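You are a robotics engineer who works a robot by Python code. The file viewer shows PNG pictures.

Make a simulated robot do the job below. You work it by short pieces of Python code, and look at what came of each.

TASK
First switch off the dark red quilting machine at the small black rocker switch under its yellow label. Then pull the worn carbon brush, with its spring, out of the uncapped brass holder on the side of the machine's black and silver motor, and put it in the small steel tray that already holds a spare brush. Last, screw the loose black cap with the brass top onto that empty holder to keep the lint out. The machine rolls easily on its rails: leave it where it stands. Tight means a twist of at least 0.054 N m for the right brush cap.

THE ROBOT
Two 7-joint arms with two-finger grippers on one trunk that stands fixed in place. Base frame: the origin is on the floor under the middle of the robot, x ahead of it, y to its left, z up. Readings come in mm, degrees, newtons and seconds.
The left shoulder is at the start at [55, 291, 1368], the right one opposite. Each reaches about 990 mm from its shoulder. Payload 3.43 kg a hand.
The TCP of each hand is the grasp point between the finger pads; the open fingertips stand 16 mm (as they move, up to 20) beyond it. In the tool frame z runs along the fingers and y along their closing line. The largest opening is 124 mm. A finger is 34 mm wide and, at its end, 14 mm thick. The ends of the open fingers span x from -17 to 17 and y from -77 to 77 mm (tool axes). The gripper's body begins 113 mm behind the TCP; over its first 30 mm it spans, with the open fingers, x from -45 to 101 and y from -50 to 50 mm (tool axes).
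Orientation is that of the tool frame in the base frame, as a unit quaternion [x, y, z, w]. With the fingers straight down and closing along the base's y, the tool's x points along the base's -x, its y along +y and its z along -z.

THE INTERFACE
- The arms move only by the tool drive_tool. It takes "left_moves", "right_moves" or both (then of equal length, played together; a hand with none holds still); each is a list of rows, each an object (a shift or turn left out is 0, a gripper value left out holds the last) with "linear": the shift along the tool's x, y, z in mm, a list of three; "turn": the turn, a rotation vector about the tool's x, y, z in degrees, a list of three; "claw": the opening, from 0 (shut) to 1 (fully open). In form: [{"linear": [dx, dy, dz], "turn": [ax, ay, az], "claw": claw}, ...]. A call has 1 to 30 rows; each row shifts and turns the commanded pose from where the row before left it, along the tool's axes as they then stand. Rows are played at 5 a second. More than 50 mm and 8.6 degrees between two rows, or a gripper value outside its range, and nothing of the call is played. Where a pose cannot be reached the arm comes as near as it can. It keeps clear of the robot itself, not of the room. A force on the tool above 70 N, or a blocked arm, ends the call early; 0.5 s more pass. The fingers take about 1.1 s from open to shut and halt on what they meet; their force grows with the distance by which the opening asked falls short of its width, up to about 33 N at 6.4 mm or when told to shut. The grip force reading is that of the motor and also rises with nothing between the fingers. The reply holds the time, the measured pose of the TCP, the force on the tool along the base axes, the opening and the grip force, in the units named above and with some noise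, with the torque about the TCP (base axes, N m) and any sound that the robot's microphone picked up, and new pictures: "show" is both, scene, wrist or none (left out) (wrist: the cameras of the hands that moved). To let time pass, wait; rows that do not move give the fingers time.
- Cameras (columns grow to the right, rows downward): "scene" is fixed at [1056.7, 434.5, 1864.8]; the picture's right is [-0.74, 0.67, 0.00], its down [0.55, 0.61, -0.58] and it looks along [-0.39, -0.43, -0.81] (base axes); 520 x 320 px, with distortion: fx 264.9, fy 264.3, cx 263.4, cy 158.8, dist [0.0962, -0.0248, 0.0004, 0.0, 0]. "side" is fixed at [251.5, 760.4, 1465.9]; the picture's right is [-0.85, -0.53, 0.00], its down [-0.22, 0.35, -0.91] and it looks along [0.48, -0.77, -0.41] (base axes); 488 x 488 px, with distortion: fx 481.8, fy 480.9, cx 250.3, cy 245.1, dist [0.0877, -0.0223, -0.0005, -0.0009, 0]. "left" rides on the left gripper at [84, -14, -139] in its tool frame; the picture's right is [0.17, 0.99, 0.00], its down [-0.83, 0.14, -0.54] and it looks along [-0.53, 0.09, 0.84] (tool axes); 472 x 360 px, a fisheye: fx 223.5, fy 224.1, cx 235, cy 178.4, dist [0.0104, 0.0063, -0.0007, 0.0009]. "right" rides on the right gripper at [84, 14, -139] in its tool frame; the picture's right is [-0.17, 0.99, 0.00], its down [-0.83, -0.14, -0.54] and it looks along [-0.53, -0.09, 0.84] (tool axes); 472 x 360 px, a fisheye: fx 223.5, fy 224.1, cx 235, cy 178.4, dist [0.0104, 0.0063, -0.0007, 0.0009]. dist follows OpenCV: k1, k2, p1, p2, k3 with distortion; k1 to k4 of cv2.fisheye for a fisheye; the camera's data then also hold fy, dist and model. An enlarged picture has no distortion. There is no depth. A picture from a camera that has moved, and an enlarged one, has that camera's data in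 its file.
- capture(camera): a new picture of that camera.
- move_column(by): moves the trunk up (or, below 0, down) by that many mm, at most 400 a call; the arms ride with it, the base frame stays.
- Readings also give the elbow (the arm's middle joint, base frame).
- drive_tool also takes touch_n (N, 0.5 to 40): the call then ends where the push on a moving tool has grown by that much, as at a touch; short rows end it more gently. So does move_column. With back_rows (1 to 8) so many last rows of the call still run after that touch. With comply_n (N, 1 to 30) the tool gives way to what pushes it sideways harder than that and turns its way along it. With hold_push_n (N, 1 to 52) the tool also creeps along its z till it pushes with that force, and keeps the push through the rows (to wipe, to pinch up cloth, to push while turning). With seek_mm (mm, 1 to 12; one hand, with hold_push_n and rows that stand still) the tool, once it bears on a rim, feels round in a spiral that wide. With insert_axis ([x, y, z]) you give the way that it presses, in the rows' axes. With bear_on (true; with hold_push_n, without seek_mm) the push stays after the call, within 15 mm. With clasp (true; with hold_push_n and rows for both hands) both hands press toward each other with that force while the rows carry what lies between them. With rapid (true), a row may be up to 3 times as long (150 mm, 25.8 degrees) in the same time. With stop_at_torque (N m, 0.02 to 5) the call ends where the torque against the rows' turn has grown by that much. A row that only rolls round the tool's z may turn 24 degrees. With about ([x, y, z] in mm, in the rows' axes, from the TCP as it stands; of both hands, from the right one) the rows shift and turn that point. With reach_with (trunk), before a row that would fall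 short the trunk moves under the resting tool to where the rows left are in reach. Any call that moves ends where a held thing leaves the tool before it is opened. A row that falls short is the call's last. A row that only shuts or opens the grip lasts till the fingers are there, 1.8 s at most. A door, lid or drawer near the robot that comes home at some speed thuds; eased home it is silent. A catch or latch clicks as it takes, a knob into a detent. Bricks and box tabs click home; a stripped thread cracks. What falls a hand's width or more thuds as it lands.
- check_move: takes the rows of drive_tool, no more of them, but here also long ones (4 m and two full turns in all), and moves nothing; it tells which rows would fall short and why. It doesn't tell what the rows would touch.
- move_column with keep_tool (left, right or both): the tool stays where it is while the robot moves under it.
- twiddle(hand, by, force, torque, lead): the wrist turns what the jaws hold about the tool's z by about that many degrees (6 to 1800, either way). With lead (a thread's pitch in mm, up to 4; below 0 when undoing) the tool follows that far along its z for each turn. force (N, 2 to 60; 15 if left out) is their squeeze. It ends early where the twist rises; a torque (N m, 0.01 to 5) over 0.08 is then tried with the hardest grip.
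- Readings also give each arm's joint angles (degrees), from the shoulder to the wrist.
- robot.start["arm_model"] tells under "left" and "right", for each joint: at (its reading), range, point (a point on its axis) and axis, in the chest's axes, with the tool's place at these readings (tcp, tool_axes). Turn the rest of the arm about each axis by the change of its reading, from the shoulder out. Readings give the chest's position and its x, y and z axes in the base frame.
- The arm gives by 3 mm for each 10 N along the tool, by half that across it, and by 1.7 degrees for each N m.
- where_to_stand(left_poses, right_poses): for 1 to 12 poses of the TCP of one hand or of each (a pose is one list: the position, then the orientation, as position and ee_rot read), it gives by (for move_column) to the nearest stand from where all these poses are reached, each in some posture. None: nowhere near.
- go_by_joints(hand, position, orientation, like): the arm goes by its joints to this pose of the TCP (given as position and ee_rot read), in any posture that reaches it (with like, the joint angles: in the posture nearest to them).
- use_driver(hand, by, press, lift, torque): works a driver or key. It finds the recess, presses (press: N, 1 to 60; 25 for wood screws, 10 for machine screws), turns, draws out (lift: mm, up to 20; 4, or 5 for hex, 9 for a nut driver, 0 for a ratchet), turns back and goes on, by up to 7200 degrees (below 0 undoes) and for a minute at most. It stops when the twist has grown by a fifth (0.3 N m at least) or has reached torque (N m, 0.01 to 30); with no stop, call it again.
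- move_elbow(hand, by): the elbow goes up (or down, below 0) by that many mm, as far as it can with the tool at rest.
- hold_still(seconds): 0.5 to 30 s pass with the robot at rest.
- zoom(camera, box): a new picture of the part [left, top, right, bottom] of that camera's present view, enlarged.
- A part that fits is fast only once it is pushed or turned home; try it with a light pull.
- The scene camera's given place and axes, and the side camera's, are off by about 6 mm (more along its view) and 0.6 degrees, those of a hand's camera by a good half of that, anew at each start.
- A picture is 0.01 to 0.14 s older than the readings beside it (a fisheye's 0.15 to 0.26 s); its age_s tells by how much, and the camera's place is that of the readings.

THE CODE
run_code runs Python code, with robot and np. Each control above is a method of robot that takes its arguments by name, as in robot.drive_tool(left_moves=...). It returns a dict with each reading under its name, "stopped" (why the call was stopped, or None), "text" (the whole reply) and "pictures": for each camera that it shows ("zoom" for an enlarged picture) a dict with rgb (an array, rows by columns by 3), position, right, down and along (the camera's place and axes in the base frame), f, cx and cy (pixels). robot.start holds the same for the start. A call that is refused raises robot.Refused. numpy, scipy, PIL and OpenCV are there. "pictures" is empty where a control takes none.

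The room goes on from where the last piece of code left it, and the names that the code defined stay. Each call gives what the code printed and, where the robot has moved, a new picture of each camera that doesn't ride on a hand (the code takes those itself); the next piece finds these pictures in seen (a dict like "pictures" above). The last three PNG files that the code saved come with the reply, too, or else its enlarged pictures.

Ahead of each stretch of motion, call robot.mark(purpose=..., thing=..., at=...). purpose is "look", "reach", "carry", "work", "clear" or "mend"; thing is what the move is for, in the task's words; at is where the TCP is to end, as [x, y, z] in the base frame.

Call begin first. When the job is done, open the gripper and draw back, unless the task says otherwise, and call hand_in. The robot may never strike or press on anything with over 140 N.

Request:
begin()

```text
The code runs in /workdir/runs/start0.
time_s: 0.0
left_position: [479.7, 182.1, 1391.7]
left_ee_rot: [0.001, 1.0, 0.0, 0.0]
left_contact_force: [0.4, 1.2, 0.0]
left_moment: [-0.02, -0.03, 0.05]
left_finger_gap: 124.1
left_grasp_force: 0.0
left_joint angles: [168.3, 18.3, -117.1, 94.3, -83.6, 53.2, 155.3]
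left_elbow: [265.7, 383.4, 1676.0]
right_position: [538.9, -243.8, 1338.1]
right_ee_rot: [-0.001, 1.0, 0.0, 0.002]
right_contact_force: [0.1, 0.6, -0.2]
right_moment: [0.02, 0.01, 0.0]
right_finger_gap: 123.9
right_grasp_force: 0.0
right_joint angles: [160.7, 22.8, -121.6, 89.5, -83.6, 45.0, 146.2]
right_elbow: [301.3, -412.2, 1640.8]
trunk travel left (down, up): [-517.0, 74.0]
chest position: [36.9, -0.2, 1375.4]
chest axes: [[0.9367, 0.0, -0.3501], [0.0, 1.0, 0.0], [0.3501, 0.0, 0.9367]]
at 0 s; pictures: scene, side
```

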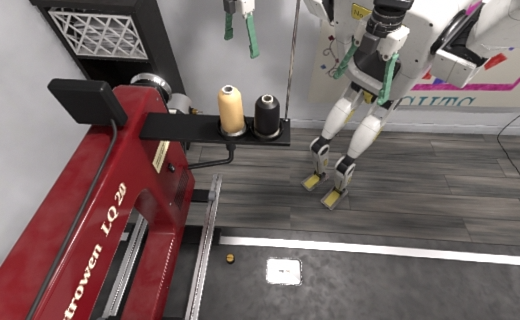

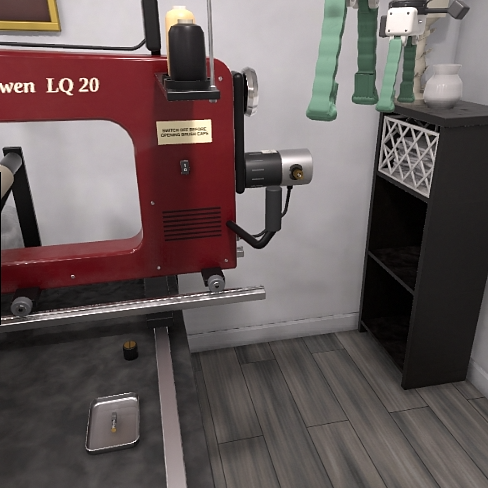

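```python
from PIL import Image
import cv2
print(robot.start.keys())
print(robot.start["arm_model"])
def save(p,n): Image.fromarray(p['rgb']).save(n)
z1=robot.zoom(camera="side",box=[230,120,330,220])
z2=robot.zoom(camera="side",box=[140,110,230,200])
z3=robot.zoom(camera="side",box=[60,325,190,455])
for i,z in enumerate([z1,z2,z3]):
    p=z['pictures']['zoom']; print({k:v for k,v in p.items() if k!='rgb'}, p['rgb'].shape); save(p,f'z{i}.png')
```

```text
dict_keys(['stopped', 'text', 'time_s', 'left_position', 'left_ee_rot', 'left_contact_force', 'left_moment', 'left_finger_gap', 'left_grasp_force', 'left_joint angles', 'left_elbow', 'right_position', 'right_ee_rot', 'right_contact_force', 'right_moment', 'right_finger_gap', 'right_grasp_force', 'right_joint angles', 'right_elbow', 'trunk travel left (down, up)', 'chest position', 'chest axes', 'pictures', 'arm_model'])
{'left': {'at': [168.28, 18.34, -117.14, 94.27, -83.65, 53.17, 155.28], 'range': [[-66.0, 170.0], [-23.0, 147.0], [-147.0, 147.0], [2.0, 144.0], [-84.0, 84.0], [-115.0, 115.0], [-172.0, 172.0]], 'point': [[20.0, 216.1, 0.0], [20.0, 291.0, 0.0], [42.3, 327.3, 107.3], [110.4, 384.9, 363.5], [251.9, 154.9, 424.4], [323.4, 181.8, 399.7], [342.6, 181.8, 348.2]], 'axis': [[0.0, -1.0, 0.0], [-0.9791, 0.0, 0.2031], [-0.1928, -0.3146, -0.9294], [0.8422, 0.433, -0.3213], [-0.2298, -0.2508, -0.9404], [-0.3916, 0.9084, -0.1465], [-0.3501, 0.0001, 0.9367]], 'slides': [False, False, False, False, False, False, False], 'tcp': [409.2, 181.7, 170.2], 'tool_axes': [[-0.9367, 0.0, -0.3501], [0.0001, 1.0, -0.0001], [0.3501, -0.0001, -0.9367]]}, 'right': {'at': [160.66, 22.76, -121.56, 89.54, -83.65, 45.03, 146.22], 'range': [[-66.0, 170.0], [-23.0, 147.0], [-147.0, 147.0], [2.0, 144.0], [-84.0, 84.0], [-115.0, 115.0], [-172.0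, 172.0]], 'point': [[20.0, -216.0, 0.0], [20.0, -291.0, 0.0], [55.3, -335.6, 100.4], [156.9, -414.6, 339.2], [333.0, -212.0, 406.9], [397.2, -243.6, 370.4], [416.5, -243.6, 318.9]], 'axis': [[0.0, -1.0, 0.0], [0.9436, 0.0, -0.3312], [0.3054, -0.3868, 0.8701], [-0.7369, 0.4827, 0.4732], [0.3006, -0.3931, 0.869], [0.5202, 0.8312, 0.196], [0.3524, 0.0002, -0.9359]], 'slides': [False, False, False, False, False, False, False], 'tcp': [483.5, -243.5, 141.1], 'tool_axes': [[-0.9359, -0.0001, -0.3524], [-0.0002, 1.0, 0.0002], [0.3524, 0.0002, -0.9359]]}}
{'position': array([ 251.5,  760.4, 1465.9]), 'right': array([-0.847 , -0.5316,  0.    ]), 'down': array([-0.2188,  0.3486, -0.9114]), 'along': array([ 0.4845, -0.7719, -0.4116]), 'f': 2357.2, 'cx': 99.0, 'cy': 609.8, 'age_s': 0.049} (488, 488, 3)
{'position': array([ 251.5,  760.4, 1465.9]), 'right': array([-0.847 , -0.5316,  0.    ]), 'down': array([-0.2188,  0.3486, -0.9114]), 'along': array([ 0.4845, -0.7719, -0.4116]), 'f': 2625.9, 'cx': 597.4, 'cy': 732.5, 'age_s': 0.049} (488, 488, 3)
{'position': array([ 251.5,  760.4, 1465.9]), 'right': array([-0.847 , -0.5316,  0.    ]), 'down': array([-0.2188,  0.3486, -0.9114]), 'along': array([ 0.4845, -0.7719, -0.4116]), 'f': 1835.1, 'cx': 713.5, 'cy': -300.4, 'age_s': 0.049} (488, 488, 3)
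at 0 s; pictures: z0.png, z1.png, z2.png
```

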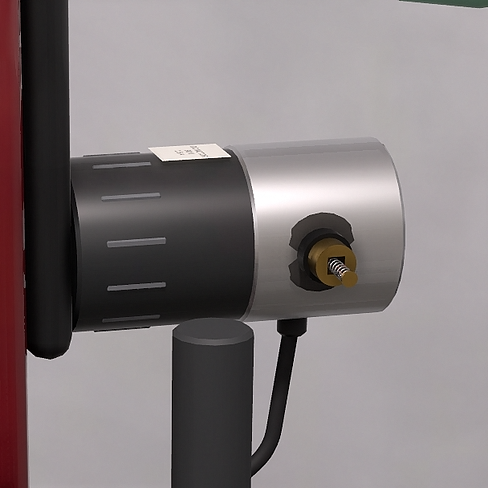

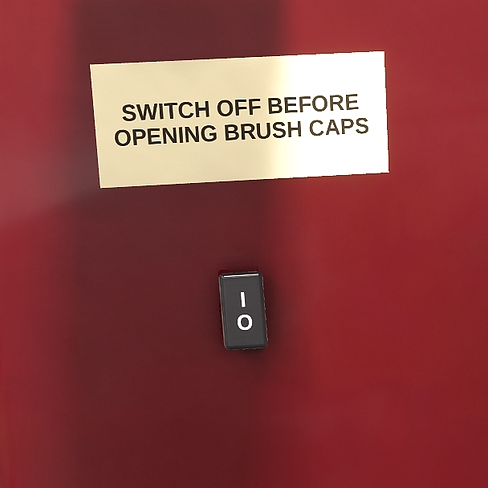

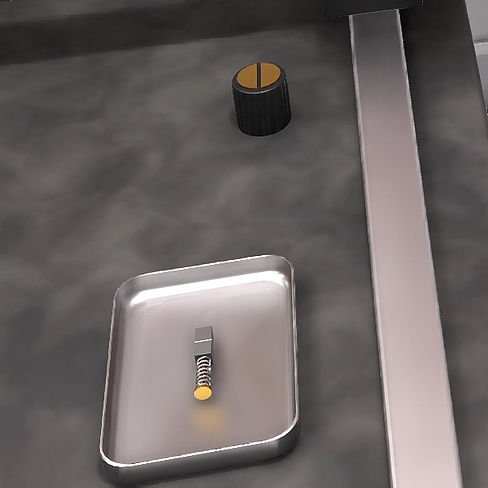

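```python
S=[z1,z2,z3]
S=[z['pictures']['zoom'] for z in S]
C=[]
for i,b in enumerate([[140,70,220,150],[140,130,200,190],[215,230,315,300]]):
    p=robot.zoom(camera="scene",box=b)['pictures']['zoom']; C.append(p); print({k:v for k,v in p.items() if k!='rgb'}, p['rgb'].shape); save(p,f'z{i}.png')
```

```text
{'position': array([1056.7,  434.5, 1864.8]), 'right': array([-0.743 ,  0.6693,  0.    ]), 'down': array([ 0.5454,  0.6056, -0.5795]), 'along': array([-0.3878, -0.4306, -0.815 ]), 'f': 1072.8, 'cx': 591.9, 'cy': 356.0, 'age_s': 0.035} (321, 520, 3)
{'position': array([1056.7,  434.5, 1864.8]), 'right': array([-0.743 ,  0.6693,  0.    ]), 'down': array([ 0.5454,  0.6056, -0.5795]), 'along': array([-0.3878, -0.4306, -0.815 ]), 'f': 1423.8, 'cx': 754.5, 'cy': 154.1, 'age_s': 0.035} (321, 520, 3)
{'position': array([1056.7,  434.5, 1864.8]), 'right': array([-0.743 ,  0.6693,  0.    ]), 'down': array([ 0.5454,  0.6056, -0.5795]), 'along': array([-0.3878, -0.4306, -0.815 ]), 'f': 1260.8, 'cx': 252.4, 'cy': -336.1, 'age_s': 0.035} (321, 520, 3)
at 0 s; pictures: z0.png, z1.png, z2.png
```

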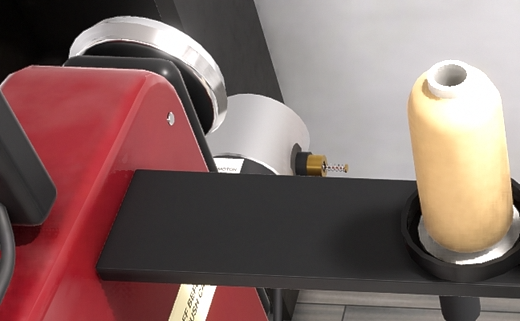

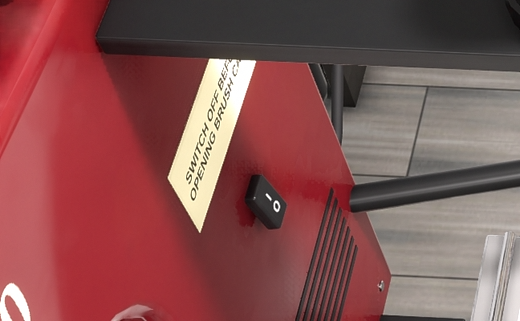

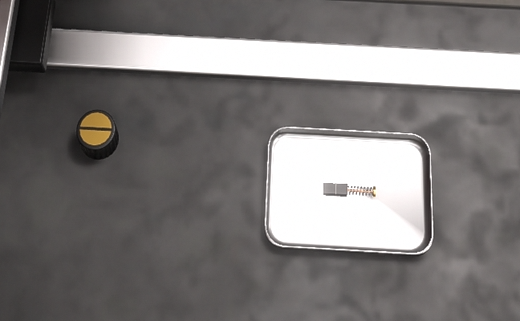

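```python
def ray(p,u,v):
    d=np.array(p['right'])*(u-p['cx'])/p['f']+np.array(p['down'])*(v-p['cy'])/p.get('fy',p['f'])+np.array(p['along'])
    return np.array(p['position'],float),d/np.linalg.norm(d)
def rayd(p,u,v):
    if 'dist' not in p or p.get('dist') is None: return ray(p,u,v)
    K=np.array([[p['f'],0,p['cx']],[0,p.get('fy',p['f']),p['cy']],[0,0,1.]])
    pt=np.array([[[u,v]]],float)
    D=np.array(p['dist'],float)
    if len(D)==4: x,y=cv2.fisheye.undistortPoints(pt,K,D)[0,0]
    else: x,y=cv2.undistortPoints(pt,K,D)[0,0]
    d=np.array(p['right'])*x+np.array(p['down'])*y+np.array(p['along'])
    return np.array(p['position'],float),d/np.linalg.norm(d)
def tri(*rs):
    A=np.zeros((3,3));b=np.zeros(3)
    for o,d in rs:
        M=np.eye(3)-np.outer(d,d);A+=M;b+=M@o
    x=np.linalg.solve(A,b)
    return x.round(1),[round(float(np.linalg.norm(np.cross(x-o,d))),1) for o,d in rs]
def proj(p,X):
    X=np.array(X,float)-p['position']
    x=X@p['right'];y=X@p['down'];z=X@p['along']
    if p.get('dist') is not None:
        K=np.array([[p['f'],0,p['cx']],[0,p.get('fy',p['f']),p['cy']],[0,0,1.]]);D=np.array(p['dist'],float)
        P=np.array([[[x,y,z]]])
        if len(D)==4: return cv2.fisheye.projectPoints(P,np.zeros(3),np.zeros(3),K,D)[0][0,0]
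        return cv2.projectPoints(P,np.zeros(3),np.zeros(3),K,D)[0][0,0]
    return np.array([p['cx']+p['f']*x/z,p['cy']+p['f']*y/z])
np.set_printoptions(suppress=True,precision=3)
P0=robot.start['pictures']
print({k:v for k,v in P0['side'].items() if k!='rgb'})
print('brush end',tri(ray(S[0],350,279),ray(C[0],346,168)))
print('holder face',tri(ray(S[0],335,265),ray(C[0],324,166)))
print('switch O',tri(ray(S[1],245,322),ray(C[1],277,206)))
print('switch I',tri(ray(S[1],243,299),ray(C[1],269,197)))
print('label BL',tri(ray(S[1],100,188),ray(C[1],201,233)))
print('label TL',tri(ray(S[1],90,65),ray(C[1],168,180)))
print('cap top',tri(ray(S[2],259,76),ray(C[2],95,128)))
print('spare end',tri(ray(S[2],203,393),ray(C[2],375,191)))
print('spare carbon',tri(ray(S[2],203,328),ray(C[2],323,188)))
print('cone black',tri(rayd(P0['side'],186,21),rayd(P0['scene'],268,99)))
print('cone yellow',tri(rayd(P0['side'],179,8),rayd(P0['scene'],228,90)))
for k in P0: Image.fromarray(P0[k]['rgb']).resize((P0[k]['rgb'].shape[1]*2,P0[k]['rgb'].shape[0]*2),Image.LANCZOS).save(k+'.png')
```

```text
{'position': array([ 251.5,  760.4, 1465.9]), 'right': array([-0.847, -0.532,  0.   ]), 'down': array([-0.219,  0.349, -0.911]), 'along': array([ 0.484, -0.772, -0.412]), 'f': 481.8, 'cx': 250.3, 'cy': 245.1, 'fy': 480.9, 'dist': array([ 0.088, -0.022, -0.001, -0.001,  0.   ]), 'model': 'radial', 'age_s': 0.049}
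brush end (array([ 742.6, -261.2, 1139.8]), [4.9, 4.9])
holder face (array([ 757.6, -275. , 1141.5]), [5.3, 5.3])
switch O (array([ 959.9,  -90.4, 1165.8]), [4.0, 4.0])
switch I (array([ 961.4,  -91.8, 1175.3]), [4.0, 4.0])
label BL (array([1007. ,  -58.4, 1223.8]), [4.1, 4.1])
label TL (array([1007.6,  -58.4, 1274.3]), [3.9, 3.9])
cap top (array([960.8, 137.5, 811.9]), [1.3, 1.3])
spare end (array([821. , 320.5, 790.5]), [0.1, 0.1])
spare carbon (array([851.1, 291.2, 793.3]), [0.2, 0.2])
cone black (array([ 762.5,  121.7, 1473.2]), [4.9, 4.9])
cone yellow (array([ 822. ,   63.4, 1492.9]), [5.7, 5.7])
at 0 s; pictures: right.png, left.png, side.png
```

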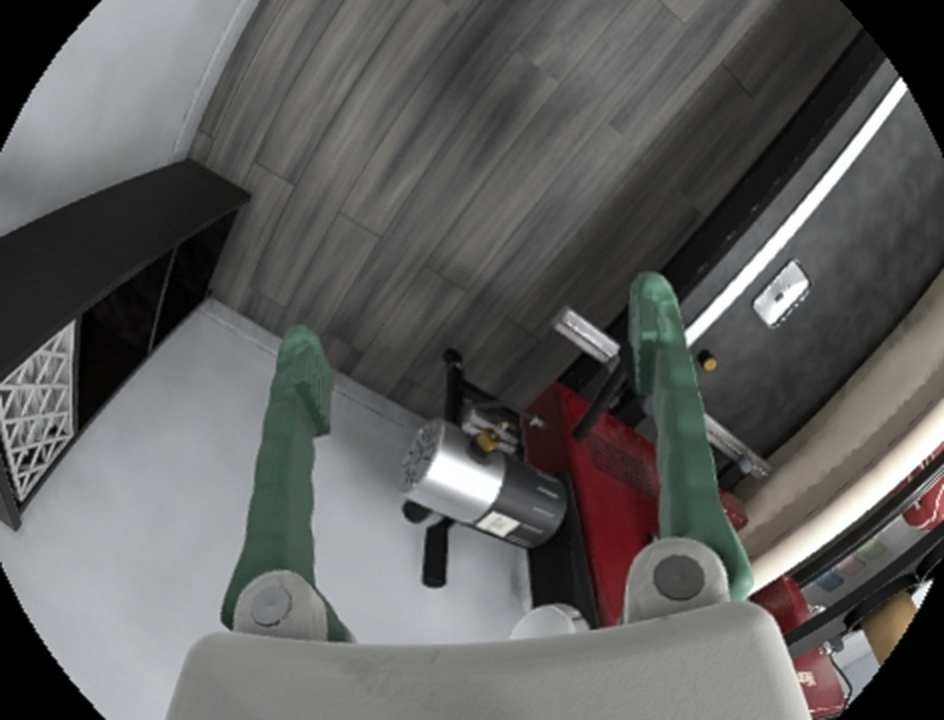

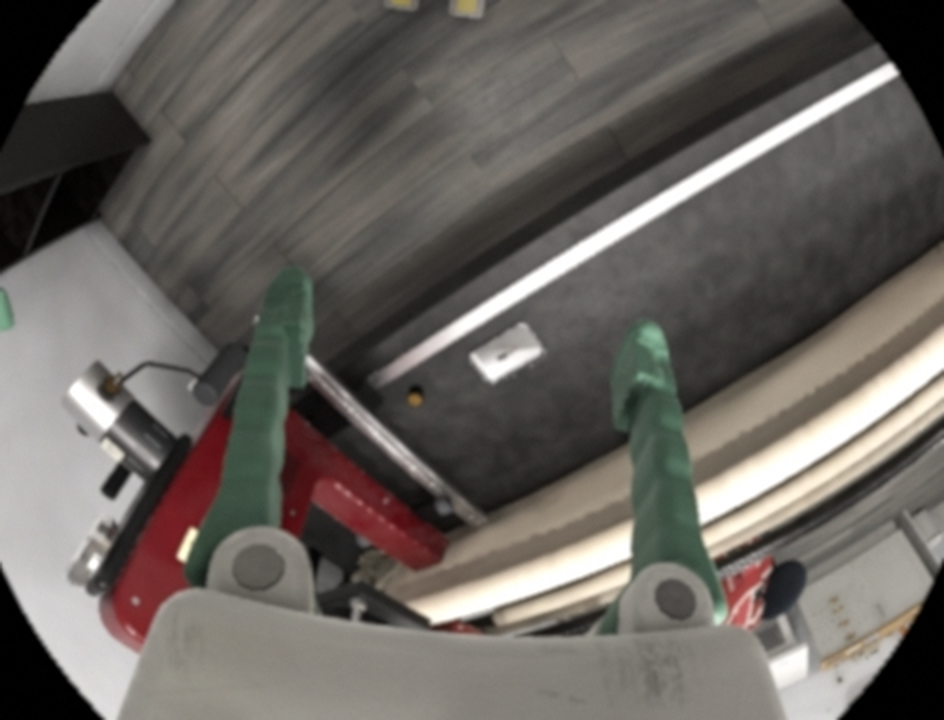

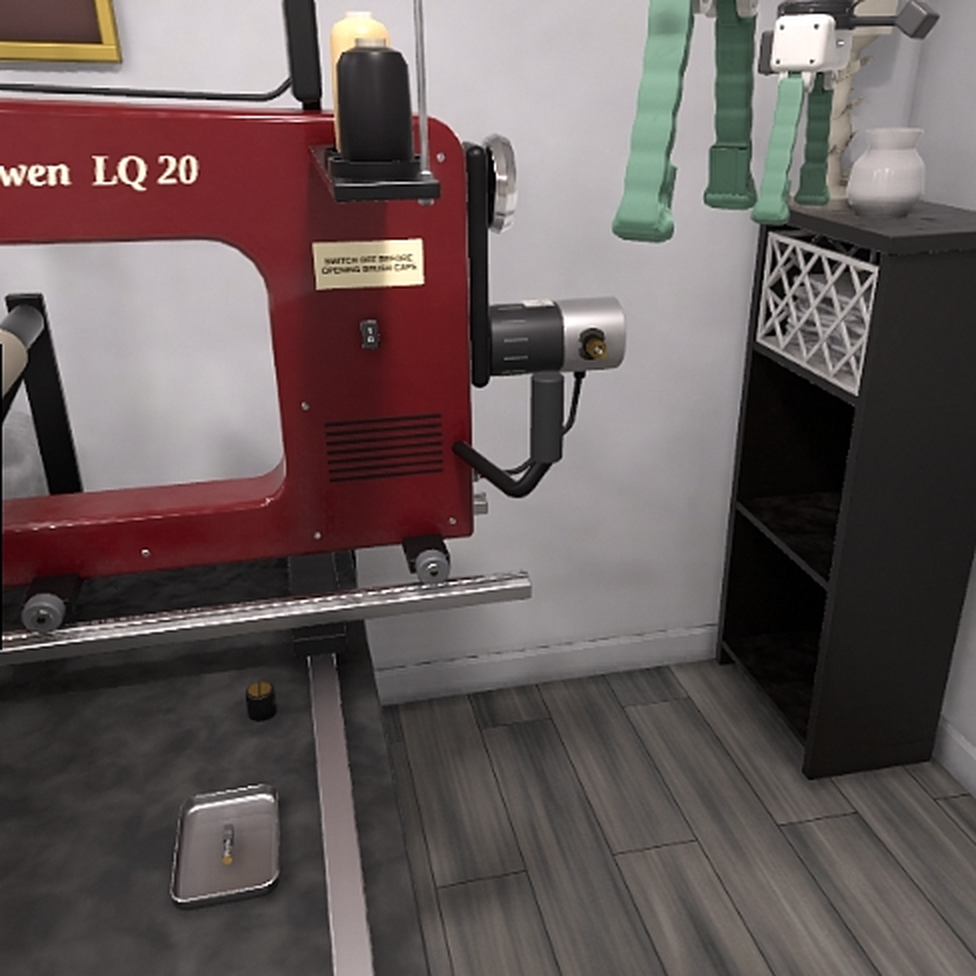

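```python
def Z(cam,box,name=None):
    p=robot.zoom(camera=cam,box=[int(b) for b in box])['pictures']['zoom']
    if name: save(p,name)
    return p
R0=Z('right',[195,190,295,280],'z0.png')
L0=Z('left',[20,165,120,255],'z1.png')
L1=Z('left',[190,145,290,220],'z2.png')
for p in (R0,L0,L1): print({k:v for k,v in p.items() if k!='rgb'}, p['rgb'].shape)
```

```text
{'position': array([ 454.6, -230.3, 1476.6]), 'right': array([0.167, 0.986, 0.001]), 'down': array([ 0.829, -0.141,  0.541]), 'along': array([ 0.533, -0.089, -0.841]), 'f': 964.5, 'cx': 186.9, 'cy': -29.6, 'age_s': 0.195} (472, 472, 3)
{'position': array([ 396.1,  168.4, 1531.2]), 'right': array([-0.164,  0.987, -0.001]), 'down': array([0.831, 0.138, 0.539]), 'along': array([ 0.532,  0.088, -0.842]), 'f': 515.6, 'cx': 762.7, 'cy': 122.6, 'age_s': 0.22} (472, 472, 3)
{'position': array([ 396.1,  168.4, 1531.2]), 'right': array([-0.164,  0.987, -0.001]), 'down': array([0.831, 0.138, 0.539]), 'along': array([ 0.532,  0.088, -0.842]), 'f': 1025.5, 'cx': 211.5, 'cy': 215.9, 'age_s': 0.22} (472, 472, 3)
at 0 s; pictures: z0.png, z1.png, z2.png
```

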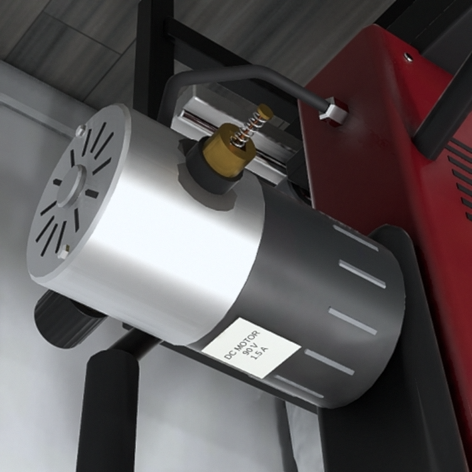

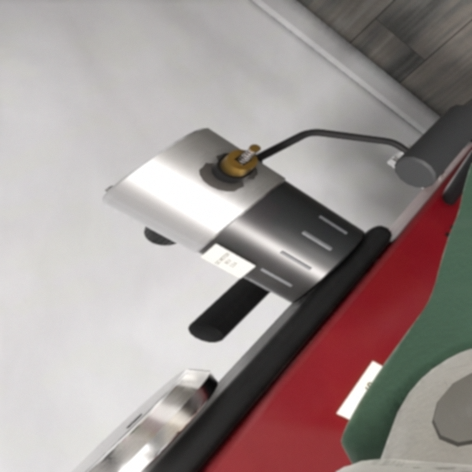

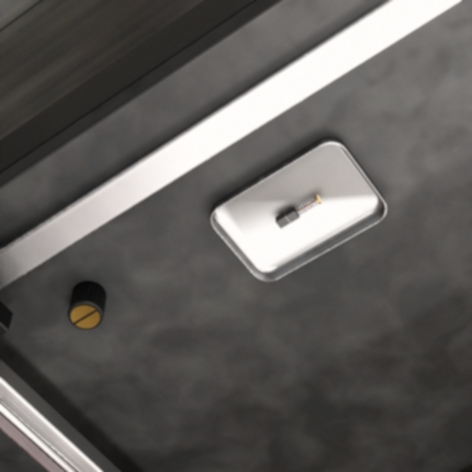

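```python
print('brush end',tri(ray(S[0],350,279),ray(C[0],346,168),ray(R0,265,112),ray(L0,254,149)))
print('brush end',tri(ray(R0,265,112),ray(L0,254,149)))
print('holder face',tri(ray(S[0],335,265),ray(C[0],324,166),ray(R0,238,141),ray(L0,243,160)))
print('cap top',tri(ray(S[2],259,76),ray(C[2],95,128),ray(L1,86,316)))
print('spare end',tri(ray(S[2],203,393),ray(C[2],375,191),ray(L1,319,199)))
def onz(r,z):
    o,d=r; return (o+d*(z-o[2])/d[2]).round(1)
# table strip direction
for nm,p,a,b in [('scene',C[2],(50,30),(519,53)),('side',S[2],(349,17),(391,487)),('left',L1,(0,249),(394,0))]:
    A=onz(ray(p,*a),790);B=onz(ray(p,*b),790);d=B-A;print(nm,A,B,np.degrees(np.arctan2(d[1],d[0])))
a=Z('side',[280,155,315,190],'z0.png')
b=Z('right',[232,205,262,235],'z1.png')
c=Z('scene',[180,130,250,180],'z2.png')
S3,R1,C3=a,b,c
```

```text
brush end (array([ 743. , -248.2, 1146.3]), [7.2, 8.9, 5.0, 1.8])
brush end (array([ 741.3, -243.2, 1149.7]), [0.1, 0.1])
holder face (array([ 757.7, -262.3, 1147.4]), [6.7, 9.4, 4.7, 1.9])
cap top (array([960.1, 144.7, 821.1]), [6.1, 5.7, 7.7])
spare end (array([821.5, 325.2, 799.1]), [6.1, 4.1, 7.1])
scene [936.3  38.6 790. ] [649.4 324.  790. ] 135.15017206442297
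side [981.6  40.8 790. ] [705.8 315.  790. ] 135.16667816112331
left [928.7  68.6 790. ] [650.4 350.1 790. ] 134.6724821410384
at 0 s; pictures: z0.png, z1.png, z2.png
```

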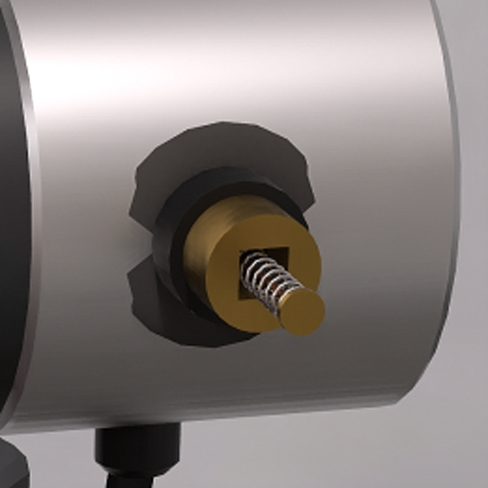

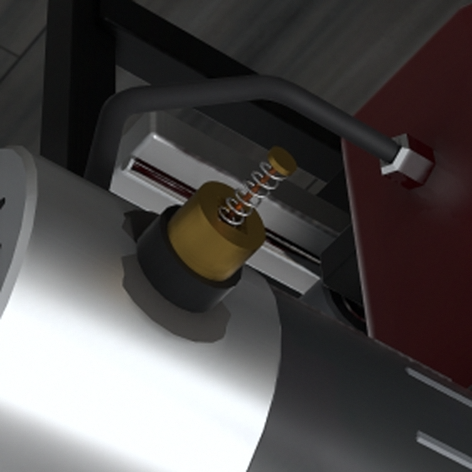

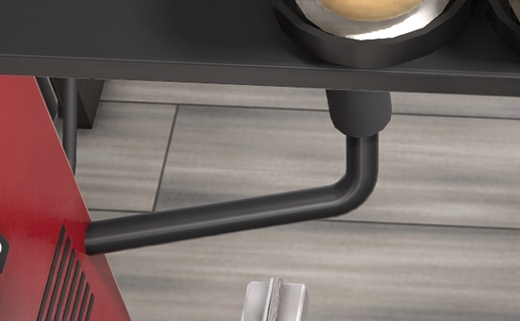

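```python
S4=Z('side',[295,0,435,130],'z0.png')
C4=Z('scene',[205,0,305,62],'z1.png')
C5=Z('scene',[315,35,425,110],'z2.png')
```

```text
at 0 s; pictures: z0.png, z1.png, z2.png
```

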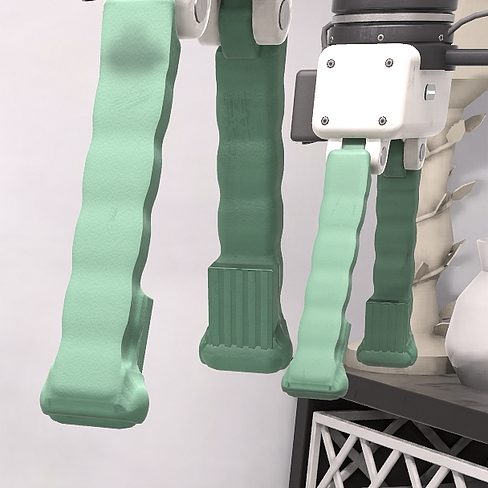

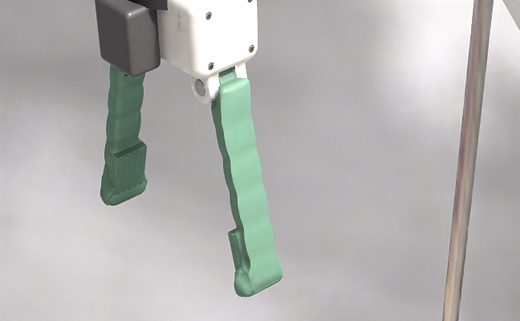

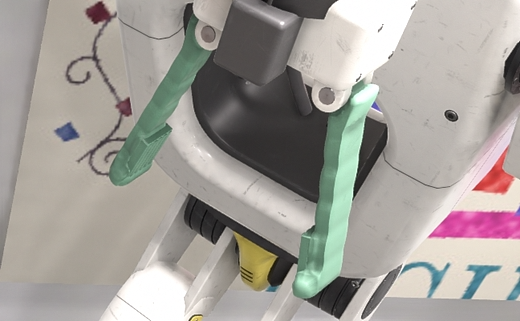

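```python
S5=Z('side',[140,0,320,180],'z0.png')
C6=Z('scene',[130,70,310,185],'z1.png')
S6=Z('side',[170,150,320,310],'z2.png')
```

```text
at 0 s; pictures: z0.png, z1.png, z2.png
```

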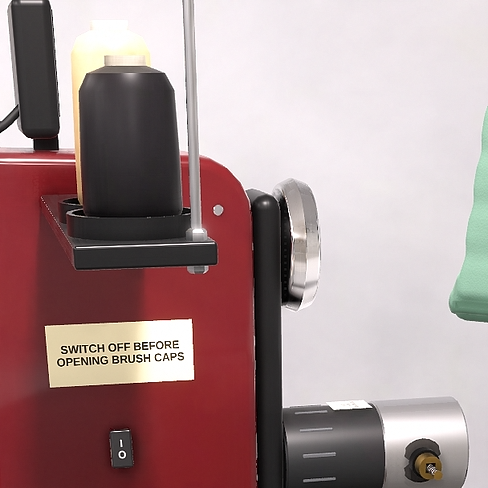

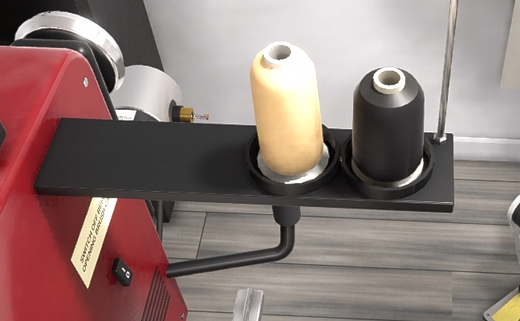

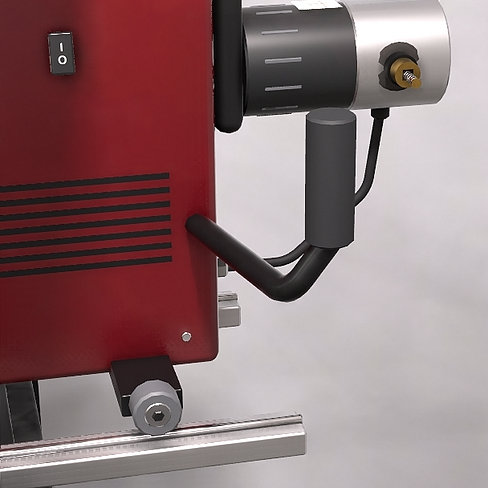

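```python
S7=Z('side',[172,154,198,180],'z0.png')
C7=Z('scene',[160,157,182,177],'z1.png')
Image.fromarray(P0['scene']['rgb']).resize((1300,800),Image.LANCZOS).save('scene.png')
```

```text
at 0 s; pictures: z0.png, z1.png, scene.png
```

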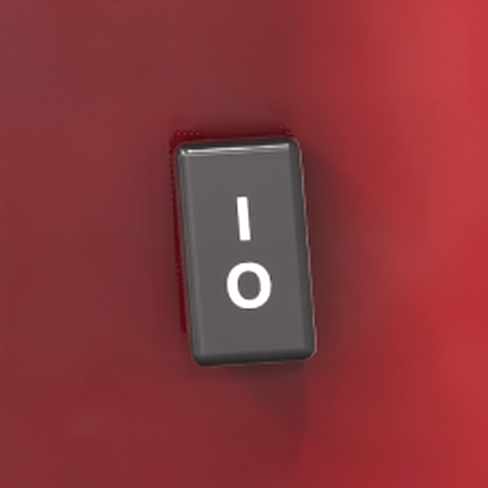

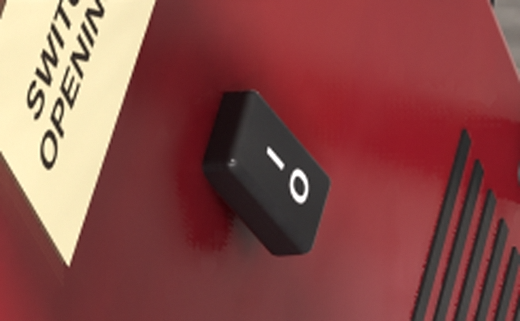

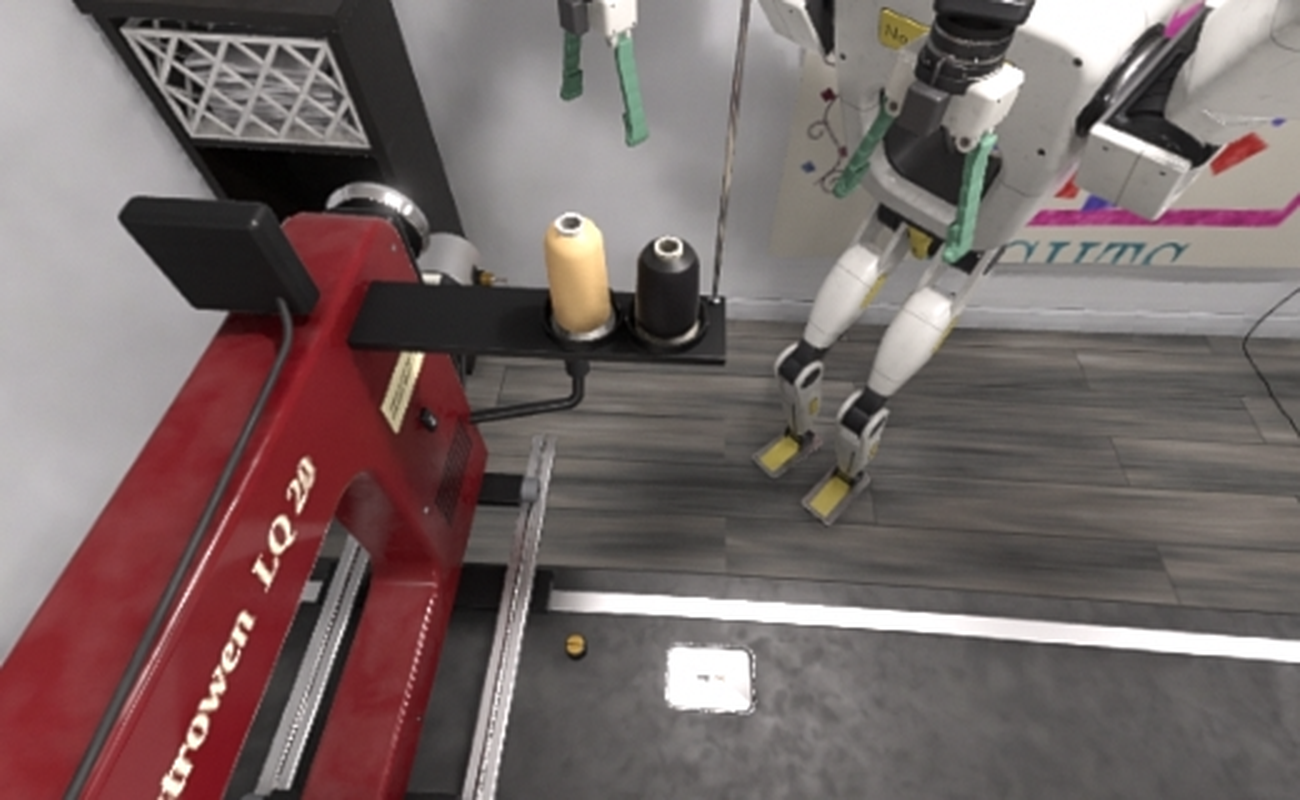

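```python
from scipy.spatial.transform import Rotation as Rot, Slerp
from scipy.optimize import least_squares
nn=np.array([-1,1,0])/2**.5; mm=np.array([1,1,0])/2**.5; zz=np.array([0,0,1.])
def M(X): X=np.array(X,float); return np.array([X@mm,X@nn,X[2]]).round(1)
def B(m,n,z): return m*mm+n*nn+z*zz
obs={
'brush':[('side',S3,304,313),('scene',C[0],346,168),('right',R1,284,159),('left',L0,254,149)],
'holder':[('side',S3,264,273),('scene',C[0],324,166),('right',R1,233,215),('left',L0,243,160)],
'O':[('side',S7,249,285),('scene',C7,299,186)],
'I':[('side',S7,243,219),('scene',C7,275,158)],
'lBL':[('side',S[1],100,188),('scene',C[1],201,233)],
'lTL':[('side',S[1],90,65),('scene',C[1],168,180)],
'lTR':[('side',S[1],384,51),('left',L0,337,412)],
'lBR':[('side',S[1],388,172),('left',L0,372,361)],
'cap':[('side',S[2],259,76),('scene',C[2],95,128),('left',L1,86,316)],
'spare':[('side',S[2],203,393),('scene',C[2],375,191),('left',L1,319,199)],
'screwBR':[('side',S6,187,337),('scene',C[1],381,286),('right',R0,409,57)],
'screwTR':[('side',S5,218,210),('scene',C[0],171,119)],
'coneB':[('side',S5,124,57),('scene',C6,389,77)],
'shelfL':[('side',S5,75,248),('scene',C6,453,204)],
'shelfR':[('side',S5,216,243),('scene',C6,453,134)],
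'shelfBackL':[('side',S5,41,196),('scene',C6,35,187)],
'fLp':[('side',S4,92,420),('scene',C5,313,288)],
'fLm':[('side',S4,245,367),('scene',C5,125,177)],
'fRp':[('side',S4,314,394),('scene',C4,260,287)],
'fRm':[('side',S4,387,363),('scene',C4,124,196)],
}
known={'fLp':(479.7,251,1377),'fLm':(479.7,113,1377),'fRp':(538.9,-175,1323.5),'fRm':(538.9,-313,1323.5)}
cams=['side','scene','left','right']
def corr(p,x):
    A=np.array([p['right'],p['down'],p['along']]).T
    A2=A@Rot.from_rotvec(np.radians(x[3:])).as_matrix()
    q=dict(p); q['position']=np.array(p['position'])+A@x[:3]; q['right'],q['down'],q['along']=A2.T
    return q
def BA():
    names=list(obs)
    X0=np.array([tri(*[rayd(p,u,v) for c,p,u,v in obs[n]])[0] if len(obs[n])>1 else known[n] for n in names])
    def res(x):
        cx=x[:24].reshape(4,6);X=x[24:].reshape(-1,3);r=[]
        for i,c in enumerate(cams):
            s=np.array([4,4,7,.4,.4,.4]) if i<2 else np.array([2.2,2.2,3,.3,.3,.3])
            r+=list(cx[i]/s)
        for n,P in zip(names,X):
            for c,p,u,v in obs[n]:
                o,d=rayd(corr(p,cx[cams.index(c)]),u,v)
                dist=np.linalg.norm(P-o)
                s=max(0.3,1.0*dist/p['f']) if n not in known else 2
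                r+=list(np.cross(P-o,d)/s)
            if n in known: r+=list((P-known[n])/1.0)
        return np.array(r)
    s=least_squares(res,np.r_[np.zeros(24),X0.ravel()])
    return dict(zip(cams,s.x[:24].reshape(4,6))),dict(zip(names,s.x[24:].reshape(-1,3))),s.cost
CX,PT,c=BA();print(c)
for k in CX: print(k,CX[k])
for k in PT: print(k,PT[k].round(1),M(PT[k]))
def cr(c,p,u,v): return rayd(corr(p,CX[c]),u,v)
t=tri(cr('side',S6,331,116),cr('left',L0,416,169));print('handle top',t,M(t[0]))
t=tri(cr('side',S6,332,240),cr('scene',C3,361,118));print('handle bottom',t,M(t[0]))
t=tri(cr('side',S6,195,224),cr('scene',C3,88,237));print('handle root',t,M(t[0]))
t=tri(cr('side',S6,283,290),cr('scene',C3,355,195));print('handle bend',t,M(t[0]))
t=tri(cr('side',S6,305,432),cr('scene',C3,305,285));print('rail end',t,M(t[0]))
```

```text
8.91790130004315
side [-1.135 -2.984 -3.539  0.255 -0.124  0.446]
scene [ 1.399  0.426  8.551 -0.207  0.342 -0.163]
left [ 0.529 -0.502 -0.744  0.077 -0.094 -0.072]
right [-0.845 -0.065  0.173  0.08  -0.131 -0.031]
brush [ 740.6 -244.3 1148.5] [ 350.9 -696.4 1148.5]
holder [ 755.5 -258.9 1149.8] [ 351.1 -717.3 1149.8]
O [ 954.5  -75.4 1177.6] [ 621.6 -728.3 1177.6]
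I [ 956.   -76.9 1186.8] [ 621.6 -730.3 1186.8]
lBL [1000.4  -43.6 1235.4] [ 676.5 -738.2 1235.4]
lTL [1000.8  -43.9 1285. ] [ 676.6 -738.8 1285. ]
lTR [ 915.7 -129.2 1285.2] [ 556.1 -738.9 1285.2]
lBR [ 917.2 -130.6 1234.7] [ 556.2 -740.9 1234.7]
cap [955.7 149.7 831.7] [ 781.7 -569.9  831.7]
spare [819.6 327.9 807.9] [ 811.4 -347.7  807.9]
screwBR [ 898.2 -146.5  929.9] [ 531.5 -738.7  929.9]
screwTR [ 898.1 -146.6 1370.3] [ 531.4 -738.7 1370.3]
coneB [ 763.8  127.7 1479.9] [ 630.3 -449.8 1479.9]
shelfL [ 752.   194.5 1384. ] [ 669.3 -394.2 1384. ]
shelfR [ 696.5  139.8 1384.1] [ 591.3 -393.7 1384.1]
shelfBackL [ 995.7  -46.7 1384.6] [ 671.  -737.1 1384.6]
fLp [ 479.6  251.4 1376.9] [ 516.9 -161.3 1376.9]
fLm [ 479.9  112.5 1376.8] [ 418.9 -259.8 1376.8]
fRp [ 538.9 -174.8 1323.6] [ 257.4 -504.6 1323.6]
fRm [ 539.1 -313.1 1323.6] [ 159.8 -602.6 1323.6]
handle top (array([ 730.6,  -94. , 1162.9]), [1.8, 1.8]) [ 450.1 -583.1 1162.9]
handle bottom (array([ 732.5,  -95.3, 1069.2]), [1.8, 1.8]) [ 450.6 -585.3 1069.2]
handle root (array([ 891.3, -154.7, 1031.3]), [1.0, 1.0]) [ 520.9 -739.6 1031.3]
handle bend (array([ 758.3,  -73.4, 1034. ]), [0.8, 0.8]) [ 484.3 -588.1 1034. ]
rail end (array([ 773.9, -131.6,  882.2]), [0.0, 0.0]) [ 454.2 -640.3  882.2]
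at 0 s; pictures: none, as the robot has not moved
```

```python
def Rtool(z,x):
    z=np.array(z,float);z/=np.linalg.norm(z);x=np.array(x,float);x=x-z*(x@z);x/=np.linalg.norm(x)
    return Rot.from_matrix(np.array([x,np.cross(z,x),z]).T)
def pose(p,R): return [float(v) for v in p]+[float(v) for v in R.as_quat()]
def tilt(deg): a=np.radians(deg); return -nn*np.cos(a)-zz*np.sin(a)
def W(h,ps):
    r=robot.where_to_stand(**{h+'_poses':ps}); return r
tests={
'sw0':pose(B(621,-710,1165),Rtool(tilt(0),zz)),
'sw20':pose(B(621,-710,1175),Rtool(tilt(20),zz)),
'br0':pose(B(351,-690,1149),Rtool(tilt(0),zz)),
'br45':pose(B(351,-690,1155),Rtool(tilt(45),zz)),
'br90':pose(B(351,-696,1160),Rtool(tilt(90),nn)),
'tray90':pose(B(790,-350,825),Rtool(tilt(90),nn)),
'tray45':pose(B(790,-350,825),Rtool(tilt(45),nn)),
'cap':pose(B(782,-570,828),Rtool(tilt(90),nn)),
'cap2':pose(B(782,-570,828),Rtool(tilt(90),[-1,0,0])),
}
for h in ('left','right'):
    for k,v in tests.items():
        r=W(h,[v]); print(h,k,r['text'][:300].replace('\n',' | '))
```

```text
left sw0 by: -300.0
left sw20 by: None
left br0 by: -200.0
left br45 by: 0.0
left br90 by: None
left tray90 by: -400.0
left tray45 by: -300.0
left cap by: None
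left cap2 by: None
right sw0 by: None
right sw20 by: None
right br0 by: 0.0
right br45 by: 0.0
right br90 by: None
right tray90 by: None
right tray45 by: None
right cap by: None
right cap2 by: None
at 0 s; pictures: scene, side
```

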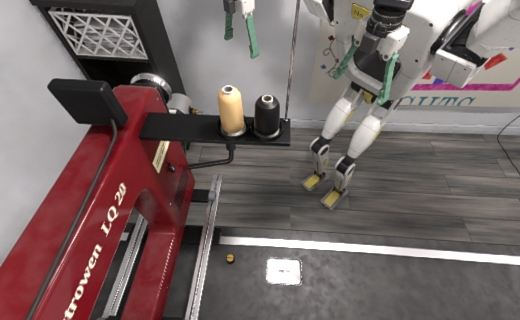

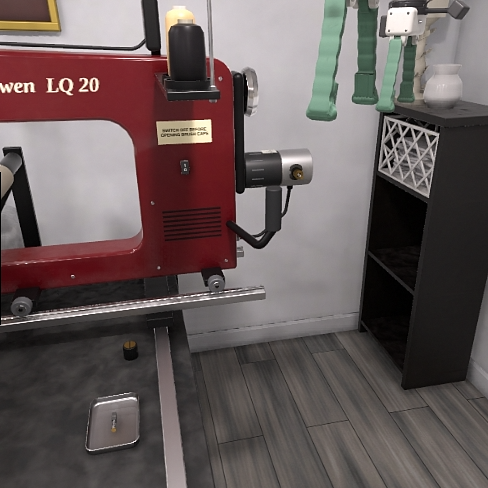

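```python
def dirv(az,dn): a=np.radians(az);d=np.radians(dn); return np.array([np.cos(a)*np.cos(d),np.sin(a)*np.cos(d),-np.sin(d)])
def Rad(az,dn,roll=0):
    z=dirv(az,dn); x=dirv(az,dn-90)   # x 'up/forward'
    return Rtool(z,x)*Rot.from_rotvec([0,0,np.radians(roll)])
import time
t=time.time()
for h in ('left','right'):
  for az in ((-45,-20,0,20) if h=='left' else (0,25,45)):
    for roll in (0,180):
        print(h,az,roll,[(dn,W(h,[pose(B(782,-570,826),Rad(az,dn,roll))])['by']) for dn in (80,70,60,50,40,30,15)])
print(time.time()-t)
```

```text
left -45 0 [(80, None), (70, None), (60, None), (50, -500.0), (40, -500.0), (30, -500.0), (15, -500.0)]
left -45 180 [(80, None), (70, None), (60, None), (50, -500.0), (40, -500.0), (30, -500.0), (15, -500.0)]
left -20 0 [(80, None), (70, None), (60, -500.0), (50, -500.0), (40, -500.0), (30, -500.0), (15, -400.0)]
left -20 180 [(80, None), (70, None), (60, -500.0), (50, -500.0), (40, -500.0), (30, -500.0), (15, -400.0)]
left 0 0 [(80, None), (70, None), (60, -500.0), (50, -500.0), (40, -500.0), (30, -500.0), (15, -400.0)]
left 0 180 [(80, None), (70, None), (60, -500.0), (50, -500.0), (40, -500.0), (30, -500.0), (15, -400.0)]
left 20 0 [(80, None), (70, None), (60, None), (50, -500.0), (40, -500.0), (30, -500.0), (15, -500.0)]
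left 20 180 [(80, None), (70, None), (60, None), (50, -500.0), (40, -500.0), (30, -500.0), (15, -500.0)]
right 0 0 [(80, None), (70, None), (60, None), (50, None), (40, None), (30, None), (15, None)]
right 0 180 [(80, None), (70, None), (60, None), (50, None), (40, None), (30, None), (15, None)]
right 25 0 [(80, None), (70, None), (60, None), (50, None), (40, None), (30, None), (15, -500.0)]
right 25 180 [(80, None), (70, None), (60, None), (50, None), (40, None), (30, None), (15, -400.0)]
right 45 0 [(80, None), (70, None), (60, None), (50, None), (40, None), (30, -500.0), (15, -500.0)]
right 45 180 [(80, None), (70, None), (60, None), (50, None), (40, None), (30, -500.0), (15, -500.0)]
12.408212423324585
at 0 s; pictures: scene, side
```

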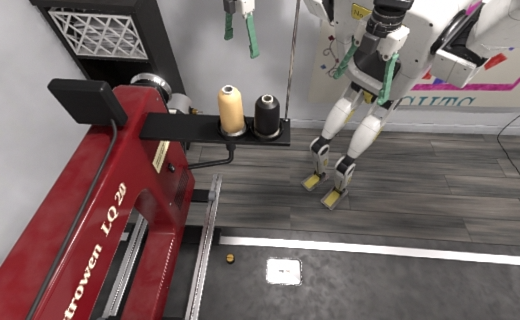

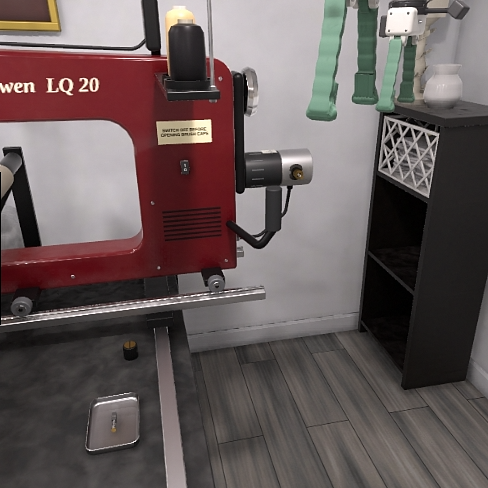

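```python
capP=pose(B(782,-570,826),Rad(-10,50))
for k,v in {
 'sw-45,-20':pose(B(621,-712,1182),Rad(-45,-20)),
 'sw-35,-20':pose(B(621,-712,1182),Rad(-35,-20)),
 'sw-45,0':pose(B(621,-712,1160),Rad(-45,0)),
 'br0':pose(B(351,-700,1149),Rad(-45,0)),
 'br20':pose(B(351,-690,1149),Rad(-45,20)),
 'br30':pose(B(351,-690,1149),Rad(-45,30)),
 'br45':pose(B(351,-690,1149),Rad(-45,45)),
 'tray90':tests['tray90'],
 'c1':pose(B(740,-480,826),Rad(-10,90)),
 'c2':pose(B(740,-450,826),Rad(-10,90)),
 'c3':pose(B(740,-520,826),Rad(-10,90)),
 'c4':pose(B(660,-500,826),Rad(-10,90)),
 }.items():
    print(k,W('left',[v])['by'],W('left',[v,capP])['by'])
ps,pc=P0['side'],P0['scene']
for nm,(u,v) in {'edge1':(700,570),'edge2':(1299,610),'strip a':(700,600),'strip b':(700,616),'trayTL':(667,645),'trayBR':(755,714),'carriage':(553,572),'carr2':(548,612)}.items():
    print(nm,M(onz(cr('scene',pc,u/2.5,v/2.5),803)))
for nm,(u,v) in {'edge1':(385,710),'edge2':(430,975),'strip a':(372,975),'strip b':(332,975)}.items():
    print(nm,M(onz(cr('side',ps,u/2,v/2),803)))
for nm,(u,v) in {'shelf fl':(808,778),'shelf fr':(932,760),'shelf bl':(720,663)}.items():
    print(nm,onz(cr('side',ps,u/2,v/2),0))
for (u,v) in [(272,127),(430,134),(430,254),(266,248)]: print(M(onz(cr('scene',C[2],u,v),815)))
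```

```text
sw-45,-20 -400.0 -400.0
sw-35,-20 -400.0 -400.0
sw-45,0 -300.0 -400.0
br0 -200.0 -400.0
br20 -200.0 None
br30 -100.0 None
br45 0.0 None
tray90 -400.0 -400.0
c1 None None
c2 -400.0 -400.0
c3 None None
c4 -400.0 -400.0
edge1 [ 649.2 -384.5  803. ]
edge2 [647.1 518.8 803. ]
strip a [ 698.  -383.9  803. ]
strip b [ 722.9 -383.5  803. ]
trayTL [ 768.9 -433.3  803. ]
trayBR [ 855.2 -303.3  803. ]
carriage [ 664.8 -623.6  803. ]
carr2 [ 728.7 -621.8  803. ]
edge1 [ 648.7 -537.3  803. ]
edge2 [ 652.5 -191.2  803. ]
strip a [ 697.1 -202.2  803. ]
strip b [ 727.7 -209.9  803. ]
shelf fl [  594.8 -1046.5     0. ]
shelf fr [  379.3 -1255.8     0. ]
shelf bl [  914. -1369.     0.]
[ 768.8 -430.6  815. ]
[ 767.6 -303.8  815. ]
[ 856.4 -306.5  815. ]
[ 858.7 -431.3  815. ]
at 0 s; pictures: scene, side
```

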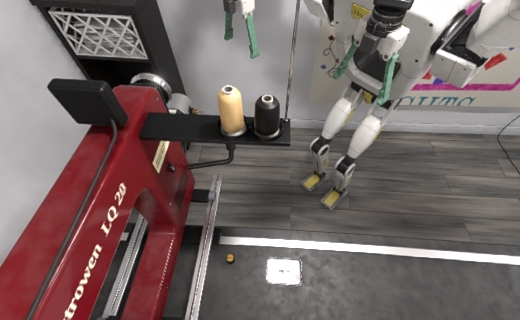

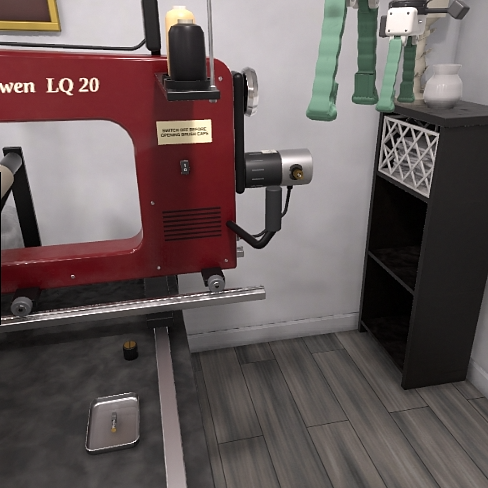

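```python
robot.mark(purpose="reach",thing="rocker switch",at=[480,182,992])
st=robot.move_column(by=-400)
print(st['text'])
```

```text
time_s: 5.2
left_position: [547.4, 181.2, 806.1]
left_ee_rot: [0.001, 0.978, -0.002, -0.208]
left_contact_force: [-0.2, -0.7, -0.7]
left_moment: [-0.01, 0.0, 0.03]
left_finger_gap: 124.1
left_grasp_force: 0.1
left_joint angles: [168.7, 18.6, -116.8, 94.6, -83.8, 53.2, 155.3]
left_elbow: [473.2, 389.5, 1152.5]
right_position: [586.5, -243.8, 789.8]
right_ee_rot: [-0.001, 0.988, -0.001, -0.155]
right_contact_force: [-0.2, 0.4, -0.1]
right_moment: [0.01, 0.01, -0.01]
right_finger_gap: 123.9
right_grasp_force: 0.0
right_joint angles: [169.0, 24.5, -120.2, 93.7, -84.0, 45.5, 148.8]
right_elbow: [462.1, -425.7, 1146.4]
trunk travel left (down, up): [-117.0, 474.0]
chest position: [139.1, 0.9, 968.9]
chest axes: [[0.7092, -0.0001, -0.705], [0.0, 1.0, -0.0001], [0.705, 0.0001, 0.7092]]
the left hand was carried 69.0 mm aside
the right hand was carried 48.0 mm aside
at 5 s; pictures: scene, side
```

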